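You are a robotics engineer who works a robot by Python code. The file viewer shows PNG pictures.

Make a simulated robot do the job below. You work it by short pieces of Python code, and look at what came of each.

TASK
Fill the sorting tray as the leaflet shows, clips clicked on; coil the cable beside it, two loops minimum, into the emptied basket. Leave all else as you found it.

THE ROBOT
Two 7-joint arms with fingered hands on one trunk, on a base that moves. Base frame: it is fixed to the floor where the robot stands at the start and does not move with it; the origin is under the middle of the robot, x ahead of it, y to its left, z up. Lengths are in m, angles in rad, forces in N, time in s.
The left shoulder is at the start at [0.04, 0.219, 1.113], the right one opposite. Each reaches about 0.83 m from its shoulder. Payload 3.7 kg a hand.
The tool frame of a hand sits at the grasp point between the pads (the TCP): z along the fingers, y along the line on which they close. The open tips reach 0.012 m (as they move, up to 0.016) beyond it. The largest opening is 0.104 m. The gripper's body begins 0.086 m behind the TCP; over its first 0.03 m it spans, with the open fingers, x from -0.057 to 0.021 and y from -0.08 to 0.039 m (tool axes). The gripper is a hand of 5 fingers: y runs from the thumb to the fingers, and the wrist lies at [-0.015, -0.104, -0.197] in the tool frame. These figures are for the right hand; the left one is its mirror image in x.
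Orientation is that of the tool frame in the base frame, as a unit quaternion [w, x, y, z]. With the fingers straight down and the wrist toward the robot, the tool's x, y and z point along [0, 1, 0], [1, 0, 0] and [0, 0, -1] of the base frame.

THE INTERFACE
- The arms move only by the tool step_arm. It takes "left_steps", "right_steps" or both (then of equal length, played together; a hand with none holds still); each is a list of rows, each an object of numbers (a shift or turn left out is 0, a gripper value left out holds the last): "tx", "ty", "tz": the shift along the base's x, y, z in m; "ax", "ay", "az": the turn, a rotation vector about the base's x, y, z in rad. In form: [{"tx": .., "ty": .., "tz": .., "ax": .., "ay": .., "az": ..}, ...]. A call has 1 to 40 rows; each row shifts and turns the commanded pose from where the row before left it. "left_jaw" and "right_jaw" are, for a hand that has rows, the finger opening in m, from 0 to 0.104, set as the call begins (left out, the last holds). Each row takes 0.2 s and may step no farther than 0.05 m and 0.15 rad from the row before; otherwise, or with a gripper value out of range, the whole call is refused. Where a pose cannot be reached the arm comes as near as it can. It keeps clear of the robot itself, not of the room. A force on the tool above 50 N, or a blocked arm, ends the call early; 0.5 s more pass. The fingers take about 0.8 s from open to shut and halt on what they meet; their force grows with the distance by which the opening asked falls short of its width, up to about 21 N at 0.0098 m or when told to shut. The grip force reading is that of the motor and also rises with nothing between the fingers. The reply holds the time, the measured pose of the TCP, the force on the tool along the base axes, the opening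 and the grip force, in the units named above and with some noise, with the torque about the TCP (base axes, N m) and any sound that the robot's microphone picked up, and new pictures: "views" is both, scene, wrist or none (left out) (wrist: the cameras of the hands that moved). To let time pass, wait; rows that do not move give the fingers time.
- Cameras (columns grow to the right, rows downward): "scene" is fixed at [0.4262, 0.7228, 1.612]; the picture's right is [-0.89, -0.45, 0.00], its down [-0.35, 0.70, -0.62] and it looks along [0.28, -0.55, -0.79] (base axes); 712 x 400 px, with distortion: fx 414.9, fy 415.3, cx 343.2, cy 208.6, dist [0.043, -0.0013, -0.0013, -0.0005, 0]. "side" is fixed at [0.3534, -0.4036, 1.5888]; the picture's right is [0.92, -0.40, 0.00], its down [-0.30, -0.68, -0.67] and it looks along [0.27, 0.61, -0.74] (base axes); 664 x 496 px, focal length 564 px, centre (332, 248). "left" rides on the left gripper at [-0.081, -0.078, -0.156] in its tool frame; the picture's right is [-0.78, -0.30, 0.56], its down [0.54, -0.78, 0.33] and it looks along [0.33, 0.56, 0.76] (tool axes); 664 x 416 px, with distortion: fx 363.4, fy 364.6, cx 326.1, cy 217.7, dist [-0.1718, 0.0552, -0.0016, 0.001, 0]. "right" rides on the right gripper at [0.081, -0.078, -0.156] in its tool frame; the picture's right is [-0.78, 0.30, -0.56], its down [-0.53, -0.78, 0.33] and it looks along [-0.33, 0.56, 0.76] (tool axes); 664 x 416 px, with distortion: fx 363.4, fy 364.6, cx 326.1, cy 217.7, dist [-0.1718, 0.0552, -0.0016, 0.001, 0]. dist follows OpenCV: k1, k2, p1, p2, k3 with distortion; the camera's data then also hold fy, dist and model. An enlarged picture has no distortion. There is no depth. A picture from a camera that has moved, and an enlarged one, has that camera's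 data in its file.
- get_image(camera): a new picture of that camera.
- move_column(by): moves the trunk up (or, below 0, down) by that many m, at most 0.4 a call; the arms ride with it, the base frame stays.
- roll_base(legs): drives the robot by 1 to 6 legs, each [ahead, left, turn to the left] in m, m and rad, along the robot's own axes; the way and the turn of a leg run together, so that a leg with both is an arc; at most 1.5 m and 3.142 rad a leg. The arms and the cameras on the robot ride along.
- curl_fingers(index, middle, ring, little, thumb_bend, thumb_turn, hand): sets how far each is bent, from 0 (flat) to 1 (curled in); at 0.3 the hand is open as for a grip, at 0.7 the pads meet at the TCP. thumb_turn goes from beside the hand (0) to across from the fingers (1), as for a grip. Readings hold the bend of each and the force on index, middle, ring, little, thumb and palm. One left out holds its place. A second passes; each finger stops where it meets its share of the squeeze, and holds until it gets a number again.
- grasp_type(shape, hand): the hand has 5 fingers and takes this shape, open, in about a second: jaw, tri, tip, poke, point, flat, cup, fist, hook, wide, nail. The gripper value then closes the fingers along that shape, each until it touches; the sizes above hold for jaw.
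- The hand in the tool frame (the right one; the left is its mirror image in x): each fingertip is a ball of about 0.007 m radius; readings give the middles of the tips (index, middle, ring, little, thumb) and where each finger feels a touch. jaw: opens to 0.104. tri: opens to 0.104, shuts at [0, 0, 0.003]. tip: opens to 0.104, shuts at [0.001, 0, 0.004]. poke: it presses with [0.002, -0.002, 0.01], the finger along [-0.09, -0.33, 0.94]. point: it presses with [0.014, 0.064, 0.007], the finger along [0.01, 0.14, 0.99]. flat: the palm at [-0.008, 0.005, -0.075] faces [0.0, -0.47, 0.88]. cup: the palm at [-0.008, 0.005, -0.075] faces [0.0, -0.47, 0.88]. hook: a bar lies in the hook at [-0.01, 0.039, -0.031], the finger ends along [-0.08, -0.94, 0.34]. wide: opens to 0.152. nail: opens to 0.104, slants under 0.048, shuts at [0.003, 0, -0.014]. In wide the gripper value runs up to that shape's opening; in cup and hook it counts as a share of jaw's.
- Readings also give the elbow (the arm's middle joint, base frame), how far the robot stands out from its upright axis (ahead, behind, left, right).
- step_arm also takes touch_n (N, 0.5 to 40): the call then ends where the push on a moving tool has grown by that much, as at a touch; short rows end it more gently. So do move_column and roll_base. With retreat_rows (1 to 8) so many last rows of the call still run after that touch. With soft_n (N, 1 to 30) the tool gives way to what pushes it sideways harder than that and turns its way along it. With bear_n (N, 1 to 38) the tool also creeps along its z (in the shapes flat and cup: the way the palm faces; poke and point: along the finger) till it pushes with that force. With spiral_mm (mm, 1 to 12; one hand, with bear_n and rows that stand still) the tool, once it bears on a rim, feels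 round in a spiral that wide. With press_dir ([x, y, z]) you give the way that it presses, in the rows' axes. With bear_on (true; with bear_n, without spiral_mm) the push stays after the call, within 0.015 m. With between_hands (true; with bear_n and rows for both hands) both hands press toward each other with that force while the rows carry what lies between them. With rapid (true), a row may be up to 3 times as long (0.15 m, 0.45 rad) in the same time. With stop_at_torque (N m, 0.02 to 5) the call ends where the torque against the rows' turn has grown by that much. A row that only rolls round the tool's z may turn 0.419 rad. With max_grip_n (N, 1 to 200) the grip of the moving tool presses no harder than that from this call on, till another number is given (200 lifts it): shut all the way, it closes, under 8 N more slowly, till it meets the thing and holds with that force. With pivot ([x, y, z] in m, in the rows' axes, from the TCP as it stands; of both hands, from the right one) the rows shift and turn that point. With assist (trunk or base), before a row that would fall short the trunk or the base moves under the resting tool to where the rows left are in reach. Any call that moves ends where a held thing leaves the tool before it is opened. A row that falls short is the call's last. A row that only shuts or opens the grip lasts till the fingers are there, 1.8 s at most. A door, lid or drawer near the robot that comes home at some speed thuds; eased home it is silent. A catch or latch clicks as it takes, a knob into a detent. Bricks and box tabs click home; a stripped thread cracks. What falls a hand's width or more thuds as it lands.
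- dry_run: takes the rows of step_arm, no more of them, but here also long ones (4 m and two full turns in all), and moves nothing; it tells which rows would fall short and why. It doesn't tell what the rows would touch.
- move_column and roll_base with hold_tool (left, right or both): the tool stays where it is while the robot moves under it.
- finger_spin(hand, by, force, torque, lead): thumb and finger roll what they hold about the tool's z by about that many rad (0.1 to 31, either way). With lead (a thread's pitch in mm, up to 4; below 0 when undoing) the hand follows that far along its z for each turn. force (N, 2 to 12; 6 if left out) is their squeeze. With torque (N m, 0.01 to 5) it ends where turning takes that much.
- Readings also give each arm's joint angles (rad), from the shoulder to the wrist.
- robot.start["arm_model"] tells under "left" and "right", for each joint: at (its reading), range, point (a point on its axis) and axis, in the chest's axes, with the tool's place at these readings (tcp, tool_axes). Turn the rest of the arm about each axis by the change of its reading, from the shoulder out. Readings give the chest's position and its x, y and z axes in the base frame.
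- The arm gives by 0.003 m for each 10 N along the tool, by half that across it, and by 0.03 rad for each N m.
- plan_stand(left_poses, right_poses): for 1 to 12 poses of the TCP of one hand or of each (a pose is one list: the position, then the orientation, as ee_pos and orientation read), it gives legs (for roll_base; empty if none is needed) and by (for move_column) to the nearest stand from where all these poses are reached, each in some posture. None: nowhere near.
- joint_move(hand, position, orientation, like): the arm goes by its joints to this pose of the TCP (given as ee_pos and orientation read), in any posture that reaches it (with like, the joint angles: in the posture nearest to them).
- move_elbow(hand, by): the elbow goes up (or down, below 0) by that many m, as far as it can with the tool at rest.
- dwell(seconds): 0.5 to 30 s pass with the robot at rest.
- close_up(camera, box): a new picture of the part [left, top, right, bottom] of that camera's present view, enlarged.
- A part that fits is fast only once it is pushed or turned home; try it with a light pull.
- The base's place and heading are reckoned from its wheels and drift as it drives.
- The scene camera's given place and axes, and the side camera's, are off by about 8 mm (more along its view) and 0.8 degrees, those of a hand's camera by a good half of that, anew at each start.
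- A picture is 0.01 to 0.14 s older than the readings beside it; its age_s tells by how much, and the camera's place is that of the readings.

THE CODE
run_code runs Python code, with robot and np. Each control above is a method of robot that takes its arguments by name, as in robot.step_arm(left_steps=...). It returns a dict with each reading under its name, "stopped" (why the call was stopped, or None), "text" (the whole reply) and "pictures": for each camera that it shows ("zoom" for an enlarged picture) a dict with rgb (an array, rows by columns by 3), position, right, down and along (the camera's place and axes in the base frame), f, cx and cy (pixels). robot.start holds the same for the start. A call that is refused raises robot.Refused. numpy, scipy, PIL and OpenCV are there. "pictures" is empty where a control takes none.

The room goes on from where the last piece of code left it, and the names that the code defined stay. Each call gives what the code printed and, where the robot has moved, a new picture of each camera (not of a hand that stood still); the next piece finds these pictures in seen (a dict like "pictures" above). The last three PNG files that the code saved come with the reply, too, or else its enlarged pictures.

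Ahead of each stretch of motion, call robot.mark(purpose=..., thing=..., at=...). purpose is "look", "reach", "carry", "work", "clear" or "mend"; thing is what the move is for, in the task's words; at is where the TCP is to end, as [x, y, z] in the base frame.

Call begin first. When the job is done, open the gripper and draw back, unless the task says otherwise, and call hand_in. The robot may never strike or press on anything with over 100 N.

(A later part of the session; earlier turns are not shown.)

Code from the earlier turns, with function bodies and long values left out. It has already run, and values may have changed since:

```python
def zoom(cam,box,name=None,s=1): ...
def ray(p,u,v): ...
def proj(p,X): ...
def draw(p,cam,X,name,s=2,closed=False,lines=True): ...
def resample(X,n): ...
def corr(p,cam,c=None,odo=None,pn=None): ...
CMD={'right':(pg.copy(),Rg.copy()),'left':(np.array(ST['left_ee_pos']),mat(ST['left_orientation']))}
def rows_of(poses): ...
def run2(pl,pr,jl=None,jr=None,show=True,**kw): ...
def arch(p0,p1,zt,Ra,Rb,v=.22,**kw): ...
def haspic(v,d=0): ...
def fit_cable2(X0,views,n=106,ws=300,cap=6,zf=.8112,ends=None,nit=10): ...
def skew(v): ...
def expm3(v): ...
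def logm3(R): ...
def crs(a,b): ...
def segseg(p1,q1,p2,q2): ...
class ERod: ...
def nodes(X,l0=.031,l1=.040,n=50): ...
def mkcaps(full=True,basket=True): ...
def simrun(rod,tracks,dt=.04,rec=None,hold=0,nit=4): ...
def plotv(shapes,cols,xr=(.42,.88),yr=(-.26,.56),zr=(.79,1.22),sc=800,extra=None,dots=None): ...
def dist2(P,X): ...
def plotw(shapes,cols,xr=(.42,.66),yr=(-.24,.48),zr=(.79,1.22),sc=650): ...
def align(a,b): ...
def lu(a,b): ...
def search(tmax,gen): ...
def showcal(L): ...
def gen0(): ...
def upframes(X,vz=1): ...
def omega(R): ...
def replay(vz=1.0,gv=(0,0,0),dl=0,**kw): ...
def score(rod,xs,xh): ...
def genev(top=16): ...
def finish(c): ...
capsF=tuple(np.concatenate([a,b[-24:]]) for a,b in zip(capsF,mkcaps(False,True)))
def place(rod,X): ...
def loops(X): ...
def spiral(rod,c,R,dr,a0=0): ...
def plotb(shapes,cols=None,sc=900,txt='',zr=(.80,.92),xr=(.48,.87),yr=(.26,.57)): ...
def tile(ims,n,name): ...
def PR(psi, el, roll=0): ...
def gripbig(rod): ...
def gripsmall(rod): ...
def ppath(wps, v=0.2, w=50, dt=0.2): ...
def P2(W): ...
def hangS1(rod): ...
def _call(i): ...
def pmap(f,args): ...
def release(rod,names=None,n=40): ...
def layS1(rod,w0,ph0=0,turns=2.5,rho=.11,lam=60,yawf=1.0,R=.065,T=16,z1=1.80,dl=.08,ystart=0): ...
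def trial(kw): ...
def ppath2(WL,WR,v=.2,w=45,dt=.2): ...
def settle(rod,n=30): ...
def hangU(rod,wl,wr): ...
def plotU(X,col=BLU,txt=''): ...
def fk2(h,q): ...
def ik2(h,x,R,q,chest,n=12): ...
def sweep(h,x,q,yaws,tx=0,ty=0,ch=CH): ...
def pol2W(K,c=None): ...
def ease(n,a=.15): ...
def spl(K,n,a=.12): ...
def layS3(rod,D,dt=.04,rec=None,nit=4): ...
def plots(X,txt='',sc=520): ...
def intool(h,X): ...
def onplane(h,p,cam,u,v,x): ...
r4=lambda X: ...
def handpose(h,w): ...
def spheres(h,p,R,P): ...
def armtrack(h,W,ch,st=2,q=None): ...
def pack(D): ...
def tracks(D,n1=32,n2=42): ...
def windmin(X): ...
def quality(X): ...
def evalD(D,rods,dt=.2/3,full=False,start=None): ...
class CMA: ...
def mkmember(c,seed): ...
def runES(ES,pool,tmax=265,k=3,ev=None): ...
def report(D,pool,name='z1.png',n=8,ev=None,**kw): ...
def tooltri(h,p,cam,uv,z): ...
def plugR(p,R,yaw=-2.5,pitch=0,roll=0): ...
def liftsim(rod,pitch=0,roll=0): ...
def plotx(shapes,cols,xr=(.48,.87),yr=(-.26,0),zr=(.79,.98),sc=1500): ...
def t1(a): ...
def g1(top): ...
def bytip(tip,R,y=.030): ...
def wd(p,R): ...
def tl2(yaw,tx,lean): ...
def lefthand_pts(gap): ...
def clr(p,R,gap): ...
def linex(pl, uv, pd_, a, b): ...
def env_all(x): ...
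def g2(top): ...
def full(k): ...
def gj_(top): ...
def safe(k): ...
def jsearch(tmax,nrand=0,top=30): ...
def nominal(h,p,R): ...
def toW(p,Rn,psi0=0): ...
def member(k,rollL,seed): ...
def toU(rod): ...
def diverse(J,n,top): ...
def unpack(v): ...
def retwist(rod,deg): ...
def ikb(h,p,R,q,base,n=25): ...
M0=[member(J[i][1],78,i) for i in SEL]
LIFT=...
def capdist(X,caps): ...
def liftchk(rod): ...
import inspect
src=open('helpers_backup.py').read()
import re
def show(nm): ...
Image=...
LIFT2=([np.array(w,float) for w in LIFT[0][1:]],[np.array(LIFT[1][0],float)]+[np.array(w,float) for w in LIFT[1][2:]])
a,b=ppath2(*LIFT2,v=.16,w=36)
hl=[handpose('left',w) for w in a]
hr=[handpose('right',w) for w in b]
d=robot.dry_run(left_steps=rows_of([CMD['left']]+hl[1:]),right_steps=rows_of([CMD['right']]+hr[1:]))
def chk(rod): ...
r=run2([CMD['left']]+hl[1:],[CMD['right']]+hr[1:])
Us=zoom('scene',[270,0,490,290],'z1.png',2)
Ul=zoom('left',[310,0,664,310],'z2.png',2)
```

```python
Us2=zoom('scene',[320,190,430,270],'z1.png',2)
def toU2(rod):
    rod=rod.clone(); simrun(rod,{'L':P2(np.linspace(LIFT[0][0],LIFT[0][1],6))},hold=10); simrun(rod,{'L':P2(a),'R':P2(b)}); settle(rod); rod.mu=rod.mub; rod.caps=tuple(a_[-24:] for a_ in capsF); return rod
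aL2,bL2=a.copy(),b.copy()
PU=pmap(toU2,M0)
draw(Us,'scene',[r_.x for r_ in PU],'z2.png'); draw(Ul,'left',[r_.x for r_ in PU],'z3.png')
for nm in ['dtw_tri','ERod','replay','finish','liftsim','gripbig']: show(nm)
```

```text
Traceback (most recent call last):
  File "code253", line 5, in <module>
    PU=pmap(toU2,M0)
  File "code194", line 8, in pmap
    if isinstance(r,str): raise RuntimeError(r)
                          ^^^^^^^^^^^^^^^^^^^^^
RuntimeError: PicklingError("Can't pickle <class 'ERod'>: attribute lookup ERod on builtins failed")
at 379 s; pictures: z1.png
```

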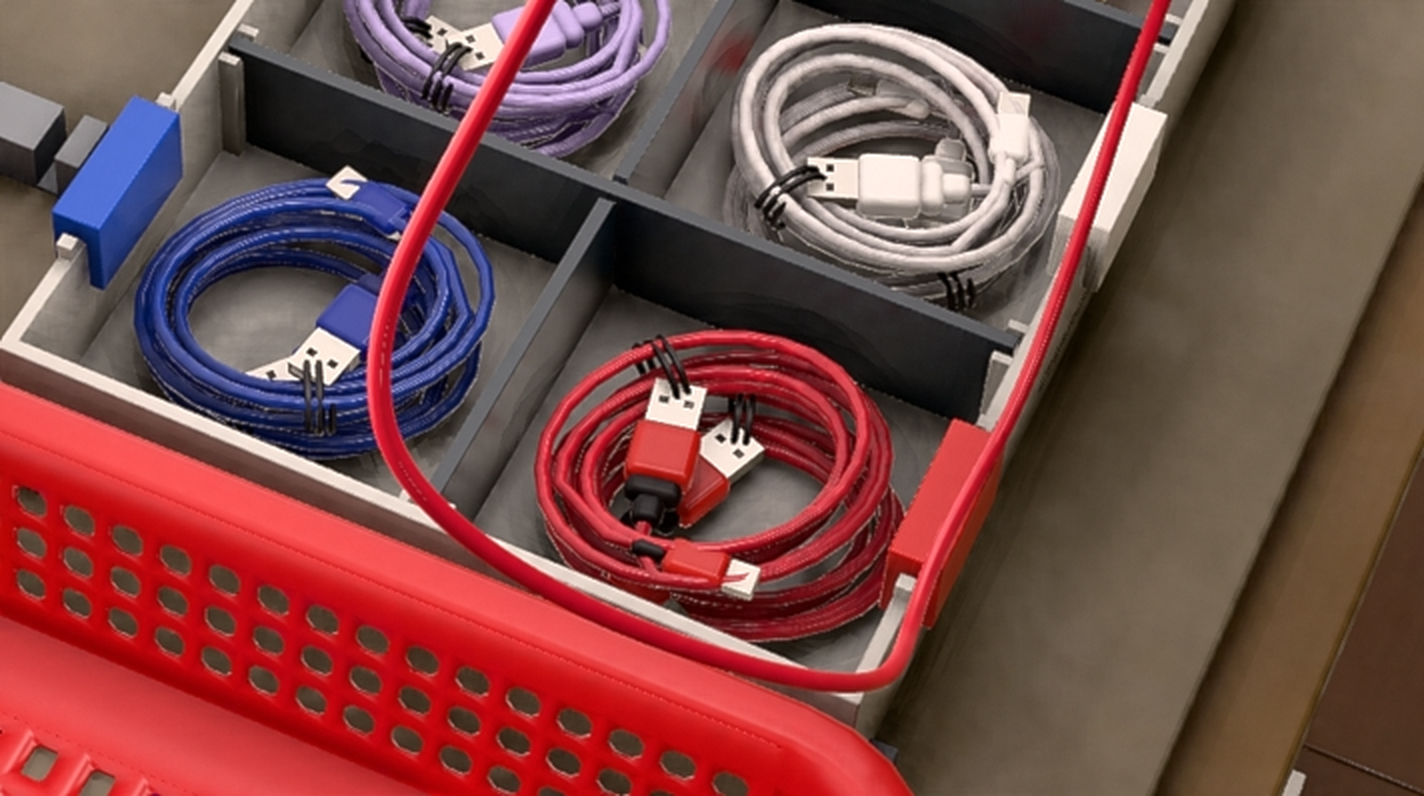

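```python
def mk(d):
    r_=ERod.__new__(ERod); r_.__dict__.update(d); return r_
def pmapR(f,L): return [mk(d) for d in pmap(lambda x:f(x).__dict__,L)]
PU=pmapR(toU2,M0)
draw(Us,'scene',[r_.x for r_ in PU],'z2.png'); draw(Ul,'left',[r_.x for r_ in PU],'z3.png')
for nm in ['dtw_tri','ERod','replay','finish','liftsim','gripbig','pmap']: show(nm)
```

```text
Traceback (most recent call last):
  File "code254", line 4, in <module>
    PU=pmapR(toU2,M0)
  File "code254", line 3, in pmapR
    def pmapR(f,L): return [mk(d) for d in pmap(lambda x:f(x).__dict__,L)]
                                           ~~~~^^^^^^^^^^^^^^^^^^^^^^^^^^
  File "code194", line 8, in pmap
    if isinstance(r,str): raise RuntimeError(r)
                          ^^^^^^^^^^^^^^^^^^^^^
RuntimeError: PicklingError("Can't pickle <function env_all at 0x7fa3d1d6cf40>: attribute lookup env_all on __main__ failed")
at 379 s; pictures: none, as the robot has not moved
```

```python
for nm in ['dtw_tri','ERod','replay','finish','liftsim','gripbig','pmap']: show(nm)
print({k:(type(v).__name__,getattr(v,'shape',None)) for k,v in M0[0].__dict__.items()})
def mk(d):
    r_=ERod.__new__(ERod); r_.__dict__.update(d); r_.env=env_all; return r_
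def pmapR(f,L): return [mk(d) for d in pmap(lambda x:{k:v for k,v in f(x).__dict__.items() if not callable(v)},L)]
PU=pmapR(toU2,M0)
draw(Us,'scene',[r_.x for r_ in PU],'z2.png'); draw(Ul,'left',[r_.x for r_ in PU],'z3.png')
```

```text
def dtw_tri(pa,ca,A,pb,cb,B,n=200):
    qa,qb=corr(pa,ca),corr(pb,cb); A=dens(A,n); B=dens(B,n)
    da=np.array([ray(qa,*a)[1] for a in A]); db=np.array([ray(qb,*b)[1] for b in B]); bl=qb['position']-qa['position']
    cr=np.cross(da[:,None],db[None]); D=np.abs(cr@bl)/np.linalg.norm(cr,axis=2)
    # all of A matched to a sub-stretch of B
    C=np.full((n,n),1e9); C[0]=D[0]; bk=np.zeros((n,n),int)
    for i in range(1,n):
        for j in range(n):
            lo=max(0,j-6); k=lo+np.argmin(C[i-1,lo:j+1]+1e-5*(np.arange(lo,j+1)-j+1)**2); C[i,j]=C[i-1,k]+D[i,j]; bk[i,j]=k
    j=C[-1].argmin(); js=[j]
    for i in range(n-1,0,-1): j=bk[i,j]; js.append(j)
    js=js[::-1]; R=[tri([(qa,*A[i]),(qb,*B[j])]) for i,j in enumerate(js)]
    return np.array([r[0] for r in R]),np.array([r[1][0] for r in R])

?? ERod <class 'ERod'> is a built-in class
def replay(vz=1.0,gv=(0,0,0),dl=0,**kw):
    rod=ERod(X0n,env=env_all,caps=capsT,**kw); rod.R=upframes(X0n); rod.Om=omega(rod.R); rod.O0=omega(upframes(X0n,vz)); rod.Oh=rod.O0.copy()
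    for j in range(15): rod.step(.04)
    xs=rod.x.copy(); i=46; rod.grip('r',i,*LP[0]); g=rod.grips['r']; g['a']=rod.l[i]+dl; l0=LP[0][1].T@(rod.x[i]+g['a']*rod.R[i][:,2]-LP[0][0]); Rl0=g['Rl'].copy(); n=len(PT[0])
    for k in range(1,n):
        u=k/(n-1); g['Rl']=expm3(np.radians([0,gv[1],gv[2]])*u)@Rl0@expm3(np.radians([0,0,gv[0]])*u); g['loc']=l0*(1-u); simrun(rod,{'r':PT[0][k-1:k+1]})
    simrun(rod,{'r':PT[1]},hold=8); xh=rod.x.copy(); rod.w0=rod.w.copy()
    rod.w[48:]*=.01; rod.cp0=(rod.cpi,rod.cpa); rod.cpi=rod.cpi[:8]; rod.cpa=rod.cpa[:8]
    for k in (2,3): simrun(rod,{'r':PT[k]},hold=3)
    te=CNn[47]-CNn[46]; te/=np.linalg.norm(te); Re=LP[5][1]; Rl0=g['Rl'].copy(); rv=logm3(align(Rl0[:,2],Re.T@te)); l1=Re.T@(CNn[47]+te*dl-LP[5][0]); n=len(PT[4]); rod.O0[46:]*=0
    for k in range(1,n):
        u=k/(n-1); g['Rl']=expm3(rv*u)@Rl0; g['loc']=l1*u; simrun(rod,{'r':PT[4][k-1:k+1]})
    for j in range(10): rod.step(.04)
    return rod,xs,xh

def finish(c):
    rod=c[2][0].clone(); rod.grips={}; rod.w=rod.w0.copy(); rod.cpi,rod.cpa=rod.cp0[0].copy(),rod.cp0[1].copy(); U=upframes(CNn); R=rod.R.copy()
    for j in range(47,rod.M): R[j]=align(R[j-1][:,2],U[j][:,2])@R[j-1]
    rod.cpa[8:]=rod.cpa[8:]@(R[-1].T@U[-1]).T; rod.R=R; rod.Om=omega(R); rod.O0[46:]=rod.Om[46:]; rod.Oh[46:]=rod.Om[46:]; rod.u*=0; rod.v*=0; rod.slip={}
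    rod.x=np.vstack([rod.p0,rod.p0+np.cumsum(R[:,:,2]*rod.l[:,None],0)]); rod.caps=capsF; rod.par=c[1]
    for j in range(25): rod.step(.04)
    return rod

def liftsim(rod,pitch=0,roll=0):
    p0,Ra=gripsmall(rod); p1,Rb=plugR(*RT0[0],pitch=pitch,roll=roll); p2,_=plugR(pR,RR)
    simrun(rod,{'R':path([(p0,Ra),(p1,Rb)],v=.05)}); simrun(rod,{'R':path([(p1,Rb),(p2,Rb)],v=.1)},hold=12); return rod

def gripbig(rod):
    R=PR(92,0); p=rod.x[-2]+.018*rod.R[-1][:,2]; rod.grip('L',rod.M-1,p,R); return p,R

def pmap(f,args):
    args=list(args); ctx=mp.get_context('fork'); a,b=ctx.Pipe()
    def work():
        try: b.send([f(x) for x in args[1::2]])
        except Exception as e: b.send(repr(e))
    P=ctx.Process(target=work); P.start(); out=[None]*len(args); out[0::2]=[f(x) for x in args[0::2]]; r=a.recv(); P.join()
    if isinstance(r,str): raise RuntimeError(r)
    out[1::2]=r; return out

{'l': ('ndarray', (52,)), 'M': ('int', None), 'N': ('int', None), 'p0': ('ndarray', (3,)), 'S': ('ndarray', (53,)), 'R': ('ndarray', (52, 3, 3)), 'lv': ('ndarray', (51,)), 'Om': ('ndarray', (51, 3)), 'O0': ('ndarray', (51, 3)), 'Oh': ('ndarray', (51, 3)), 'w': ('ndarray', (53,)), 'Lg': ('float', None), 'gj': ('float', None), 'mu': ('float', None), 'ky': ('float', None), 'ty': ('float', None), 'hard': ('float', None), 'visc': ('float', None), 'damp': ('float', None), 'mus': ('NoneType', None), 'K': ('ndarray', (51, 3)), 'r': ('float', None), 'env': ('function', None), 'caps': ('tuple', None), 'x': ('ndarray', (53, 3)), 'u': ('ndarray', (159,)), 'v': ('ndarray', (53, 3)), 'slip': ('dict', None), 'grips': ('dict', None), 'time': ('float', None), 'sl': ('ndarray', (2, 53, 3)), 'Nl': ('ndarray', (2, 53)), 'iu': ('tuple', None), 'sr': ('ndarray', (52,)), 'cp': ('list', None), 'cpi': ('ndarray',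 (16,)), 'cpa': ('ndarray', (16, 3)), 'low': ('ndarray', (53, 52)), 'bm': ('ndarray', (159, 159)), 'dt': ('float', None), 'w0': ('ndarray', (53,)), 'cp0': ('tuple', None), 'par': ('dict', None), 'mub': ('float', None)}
at 379 s; pictures: z2.png, z3.png
```

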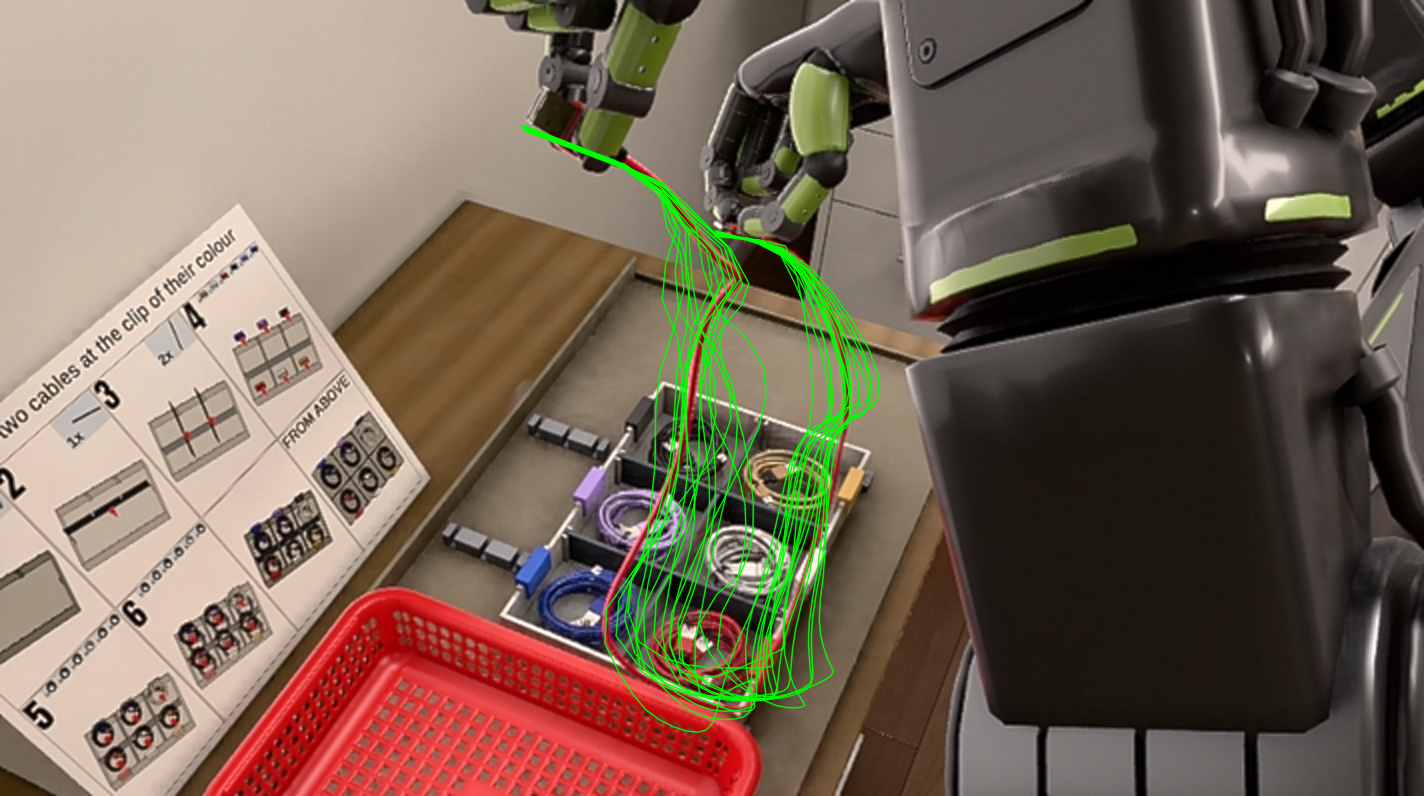

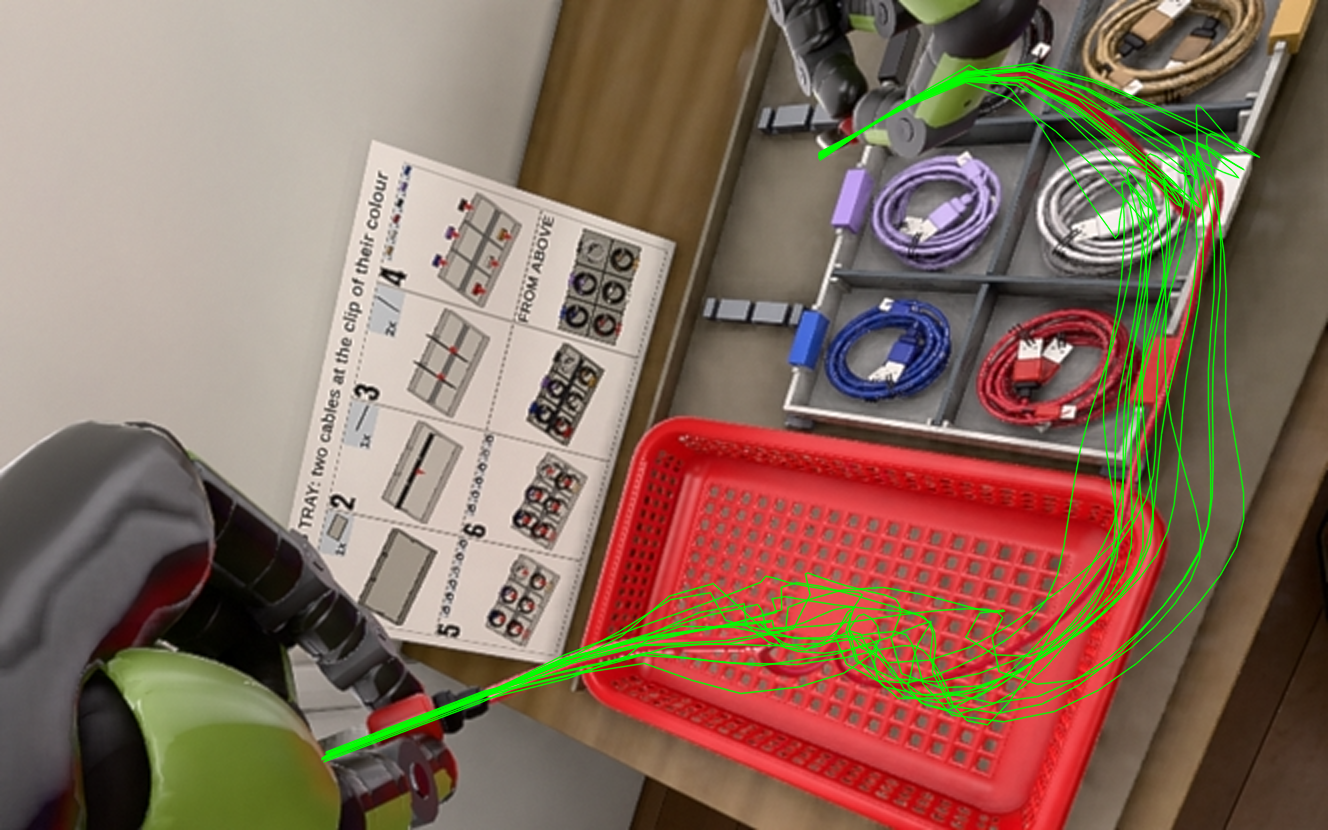

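```python
Ul2=zoom('left',[440,200,640,300],'z1.png',2)
Ul3=zoom('left',[540,10,664,110],'z2.png',1.5)
Us3=zoom('scene',[310,25,450,140],'z3.png',2)
print(src[src.find('class Rod'):src.find('class Rod')+200] if 'class Rod' in src else 'no')
import types
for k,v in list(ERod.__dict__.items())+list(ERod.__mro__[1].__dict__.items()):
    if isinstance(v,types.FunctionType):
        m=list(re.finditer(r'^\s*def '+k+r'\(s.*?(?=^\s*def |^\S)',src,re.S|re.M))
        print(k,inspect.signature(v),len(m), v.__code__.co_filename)
print(ERod.__mro__)
```

```text
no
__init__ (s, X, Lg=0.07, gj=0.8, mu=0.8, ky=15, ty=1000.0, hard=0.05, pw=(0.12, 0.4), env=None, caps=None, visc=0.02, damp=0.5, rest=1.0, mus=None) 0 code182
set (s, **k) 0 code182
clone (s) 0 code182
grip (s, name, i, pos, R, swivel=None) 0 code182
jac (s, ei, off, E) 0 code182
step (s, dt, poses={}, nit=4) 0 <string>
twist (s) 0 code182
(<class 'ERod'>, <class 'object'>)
at 379 s; pictures: z1.png, z2.png, z3.png
```

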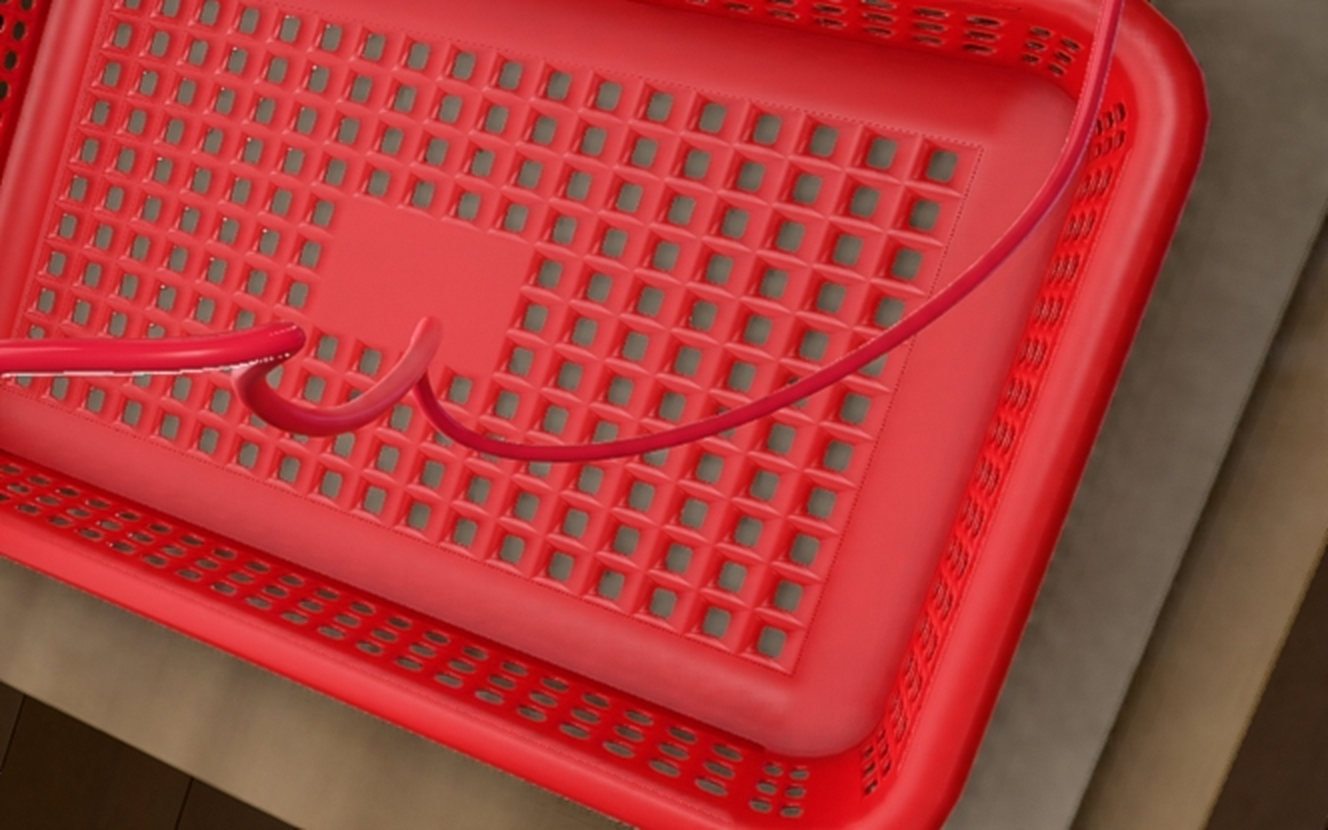

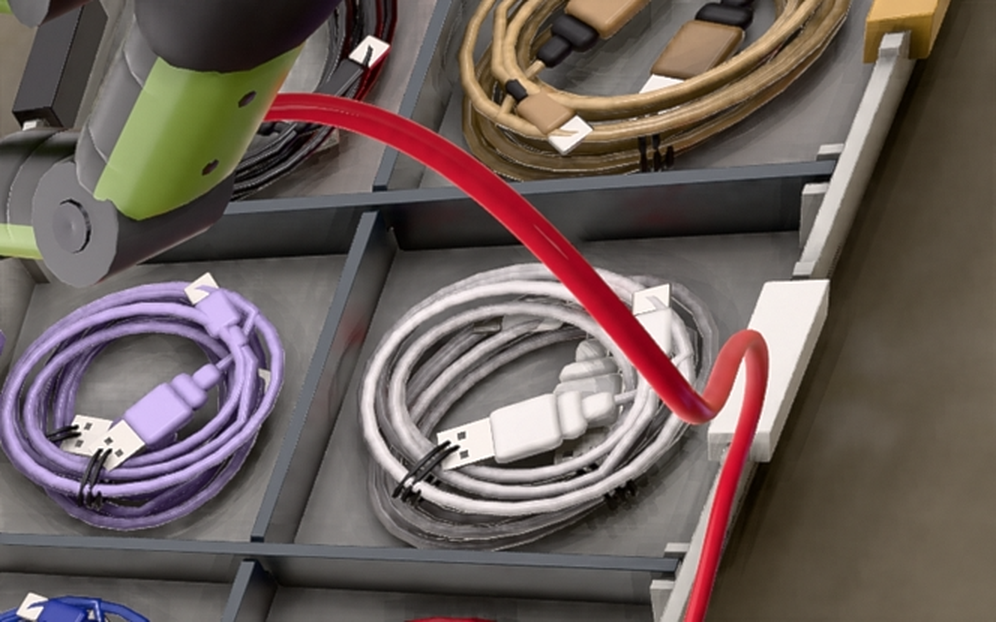

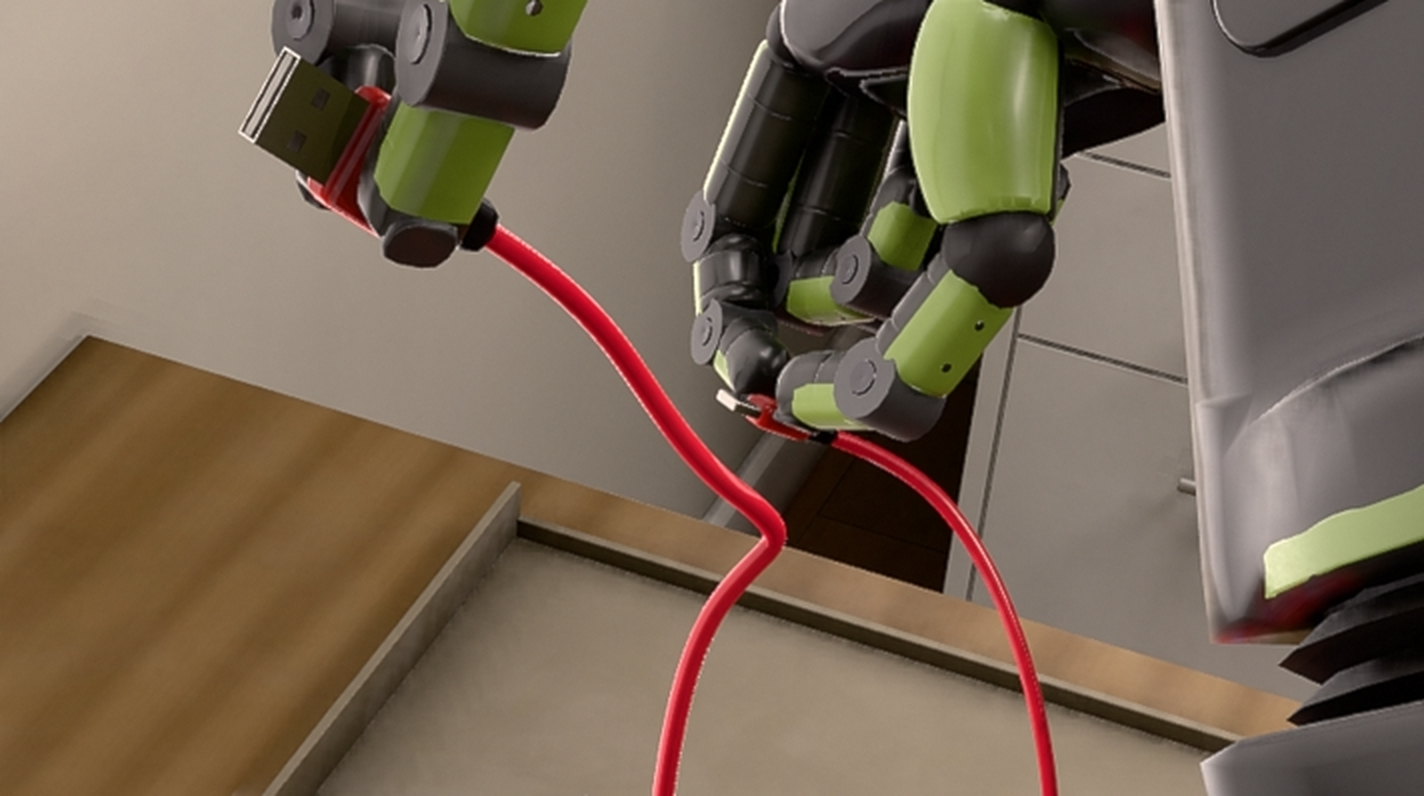

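```python
def xfer(p,s,pts,q):
    return np.array([proj(q,np.array(p['position'])+ray(p,u/s,v/s)[1])[0] for u,v in pts])
Ssc=np.vstack([xfer(Us3,2,[(495,237),(545,272),(595,318),(640,381),(690,450),(735,492),(765,517),(775,540),(757,562),(725,595),(698,640),(680,700),(666,780)],Us),
 np.array([(693,385),(686,430),(675,470)])/2,
 xfer(Us2,2,[(540,5),(490,95),(440,185),(400,270),(380,350),(383,420),(405,475),(460,530),(540,582),(640,630),(740,665),(820,682),(870,680),(898,660),(912,620),(935,560),(985,465),(1035,360),(1075,250),(1115,130),(1158,10)],Us),
 np.array([(838,460)])/2,
 xfer(Us3,2,[(1047,780),(1036,705),(1015,630),(985,565),(945,505),(900,468),(865,449),(838,439)],Us)])
Slf=np.vstack([np.array([(485,695),(540,672),(600,653),(660,645)])/2,
 xfer(Ul2,2,[(50,357),(150,353),(230,347),(280,337),(295,340),(270,360),(245,380),(260,403),(300,422),(345,418),(390,390),(420,355),(430,325),(422,370),(430,408),(470,440),(530,454),(600,451),(690,433),(780,400),(870,352),(960,288),(1030,222),(1075,155),(1100,70),(1112,5)],Ul),
 np.array([(1150,430),(1178,345)])/2,
 xfer(Ul3,1.5,[(697,615),(715,540),(735,460),(752,405),(758,365),(750,342),(730,355),(718,385),(703,408),(675,392),(630,335),(570,268),(510,208),(450,160),(390,127),(330,110),(280,106)],Ul)])
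from scipy.interpolate import splprep,splev
def dsp(P,n=600):
    tck,u=splprep(np.array(P).T,s=0,k=3); return np.array(splev(np.linspace(0,1,n),tck)).T
Ssd,Sld=dsp(Ssc[::-1]),dsp(Slf[::-1])
def dtwi(A,B):
    D=np.linalg.norm(A[:,None]-B[None],axis=2)**2; C=D.copy()
    for i in range(1,len(A)): C[i]+=np.minimum.accumulate(C[i-1])
    j=C[-1].argmin(); js=[j]
    for i in range(len(A)-2,-1,-1): j=C[i,:j+1].argmin(); js.append(j)
    return np.array(js[::-1])
def fitord(X0,views,n=100,ws=250,nit=25,Lt=None,wl=0):
    X,_=resample(X0,n)
    for it in range(nit):
        A=[];b_=[]; rs=[]
        for q,S in views:
            uv=proj(q,X); j=dtwi(uv,S); j[0]=0; j[-1]=len(S)-1; tt=np.gradient(S,axis=0)[j]; tt/=np.linalg.norm(tt,axis=1)[:,None]; nn=np.stack([-tt[:,1],tt[:,0]],1); mm=((X-q['position'])@q['along'])/q['f']*1000
            wt=np.full(n,.25); wt[[0,-1]]=1.5
            if q.get('open0'): ok=j>0; mm=mm*ok
            for dr,w_ in ((nn,mm),(tt,mm*wt)):
                r0=((uv-S[j])*dr).sum(1)*w_; Jc=np.stack([(((proj(q,X+1e-5*np.eye(3)[c])-S[j])*dr).sum(1)*w_-r0)/1e-5 for c in range(3)],1)
                M=np.zeros((n,n,3)); M[np.arange(n),np.arange(n)]=Jc; A.append(M.reshape(n,-1)); b_.append(-r0); rs.append(np.sqrt((r0**2).mean()))
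        D3=np.kron(np.diff(np.eye(n),3,axis=0),np.eye(3)); w_=ws*(4 if it<8 else 1); A.append(w_*D3); b_.append(-w_*D3@X.ravel()); A.append(60*np.eye(3*n)); b_.append(np.zeros(3*n))
        X=X+np.linalg.lstsq(np.vstack(A),np.concatenate(b_),rcond=None)[0].reshape(-1,3); X,Ln=resample(X,n)
    return X,Ln,rs
qs_,ql_=corr(Us,'scene'),dict(corr(Ul,'left'),open0=True)
Xm=np.mean([r_.x for r_ in PU],0)
XU,LU,rs=fitord(Xm[1:-1],[(qs_,Ssd),(ql_,Sld)],nit=40); print(LU,np.round(rs,2),PU[0].l[1:-1].sum(),PU[0].l[[0,1,-1]]); print(np.round(XU[::6],3),XU[-1],Xm[1],Xm[-2])
draw(Us,'scene',XU,'z2.png'); draw(Ul,'left',XU,'z3.png'); Image.fromarray(plotU([r_.x for r_ in PU]+[XU])).resize((806,1096)).save('z1.png')
```

```text
0.9596270433500967 [0.43 0.08 0.44 0.09] 0.9889376854080906 [0.031  0.0198 0.04  ]
[[0.59  0.209 1.237]
 [0.549 0.201 1.202]
 [0.526 0.211 1.151]
 [0.525 0.195 1.096]
 [0.525 0.187 1.04 ]
 [0.529 0.178 0.983]
 [0.528 0.217 0.944]
 [0.524 0.272 0.959]
 [0.518 0.321 0.988]
 [0.524 0.366 1.02 ]
 [0.542 0.397 1.066]
 [0.574 0.416 1.109]
 [0.58  0.404 1.161]
 [0.564 0.395 1.216]
 [0.553 0.395 1.273]
 [0.549 0.386 1.329]
 [0.566 0.393 1.378]] [0.5782 0.4072 1.4001] [0.5916 0.2106 1.2374] [0.5795 0.408  1.3984]
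at 379 s; pictures: z2.png, z3.png, z1.png
```

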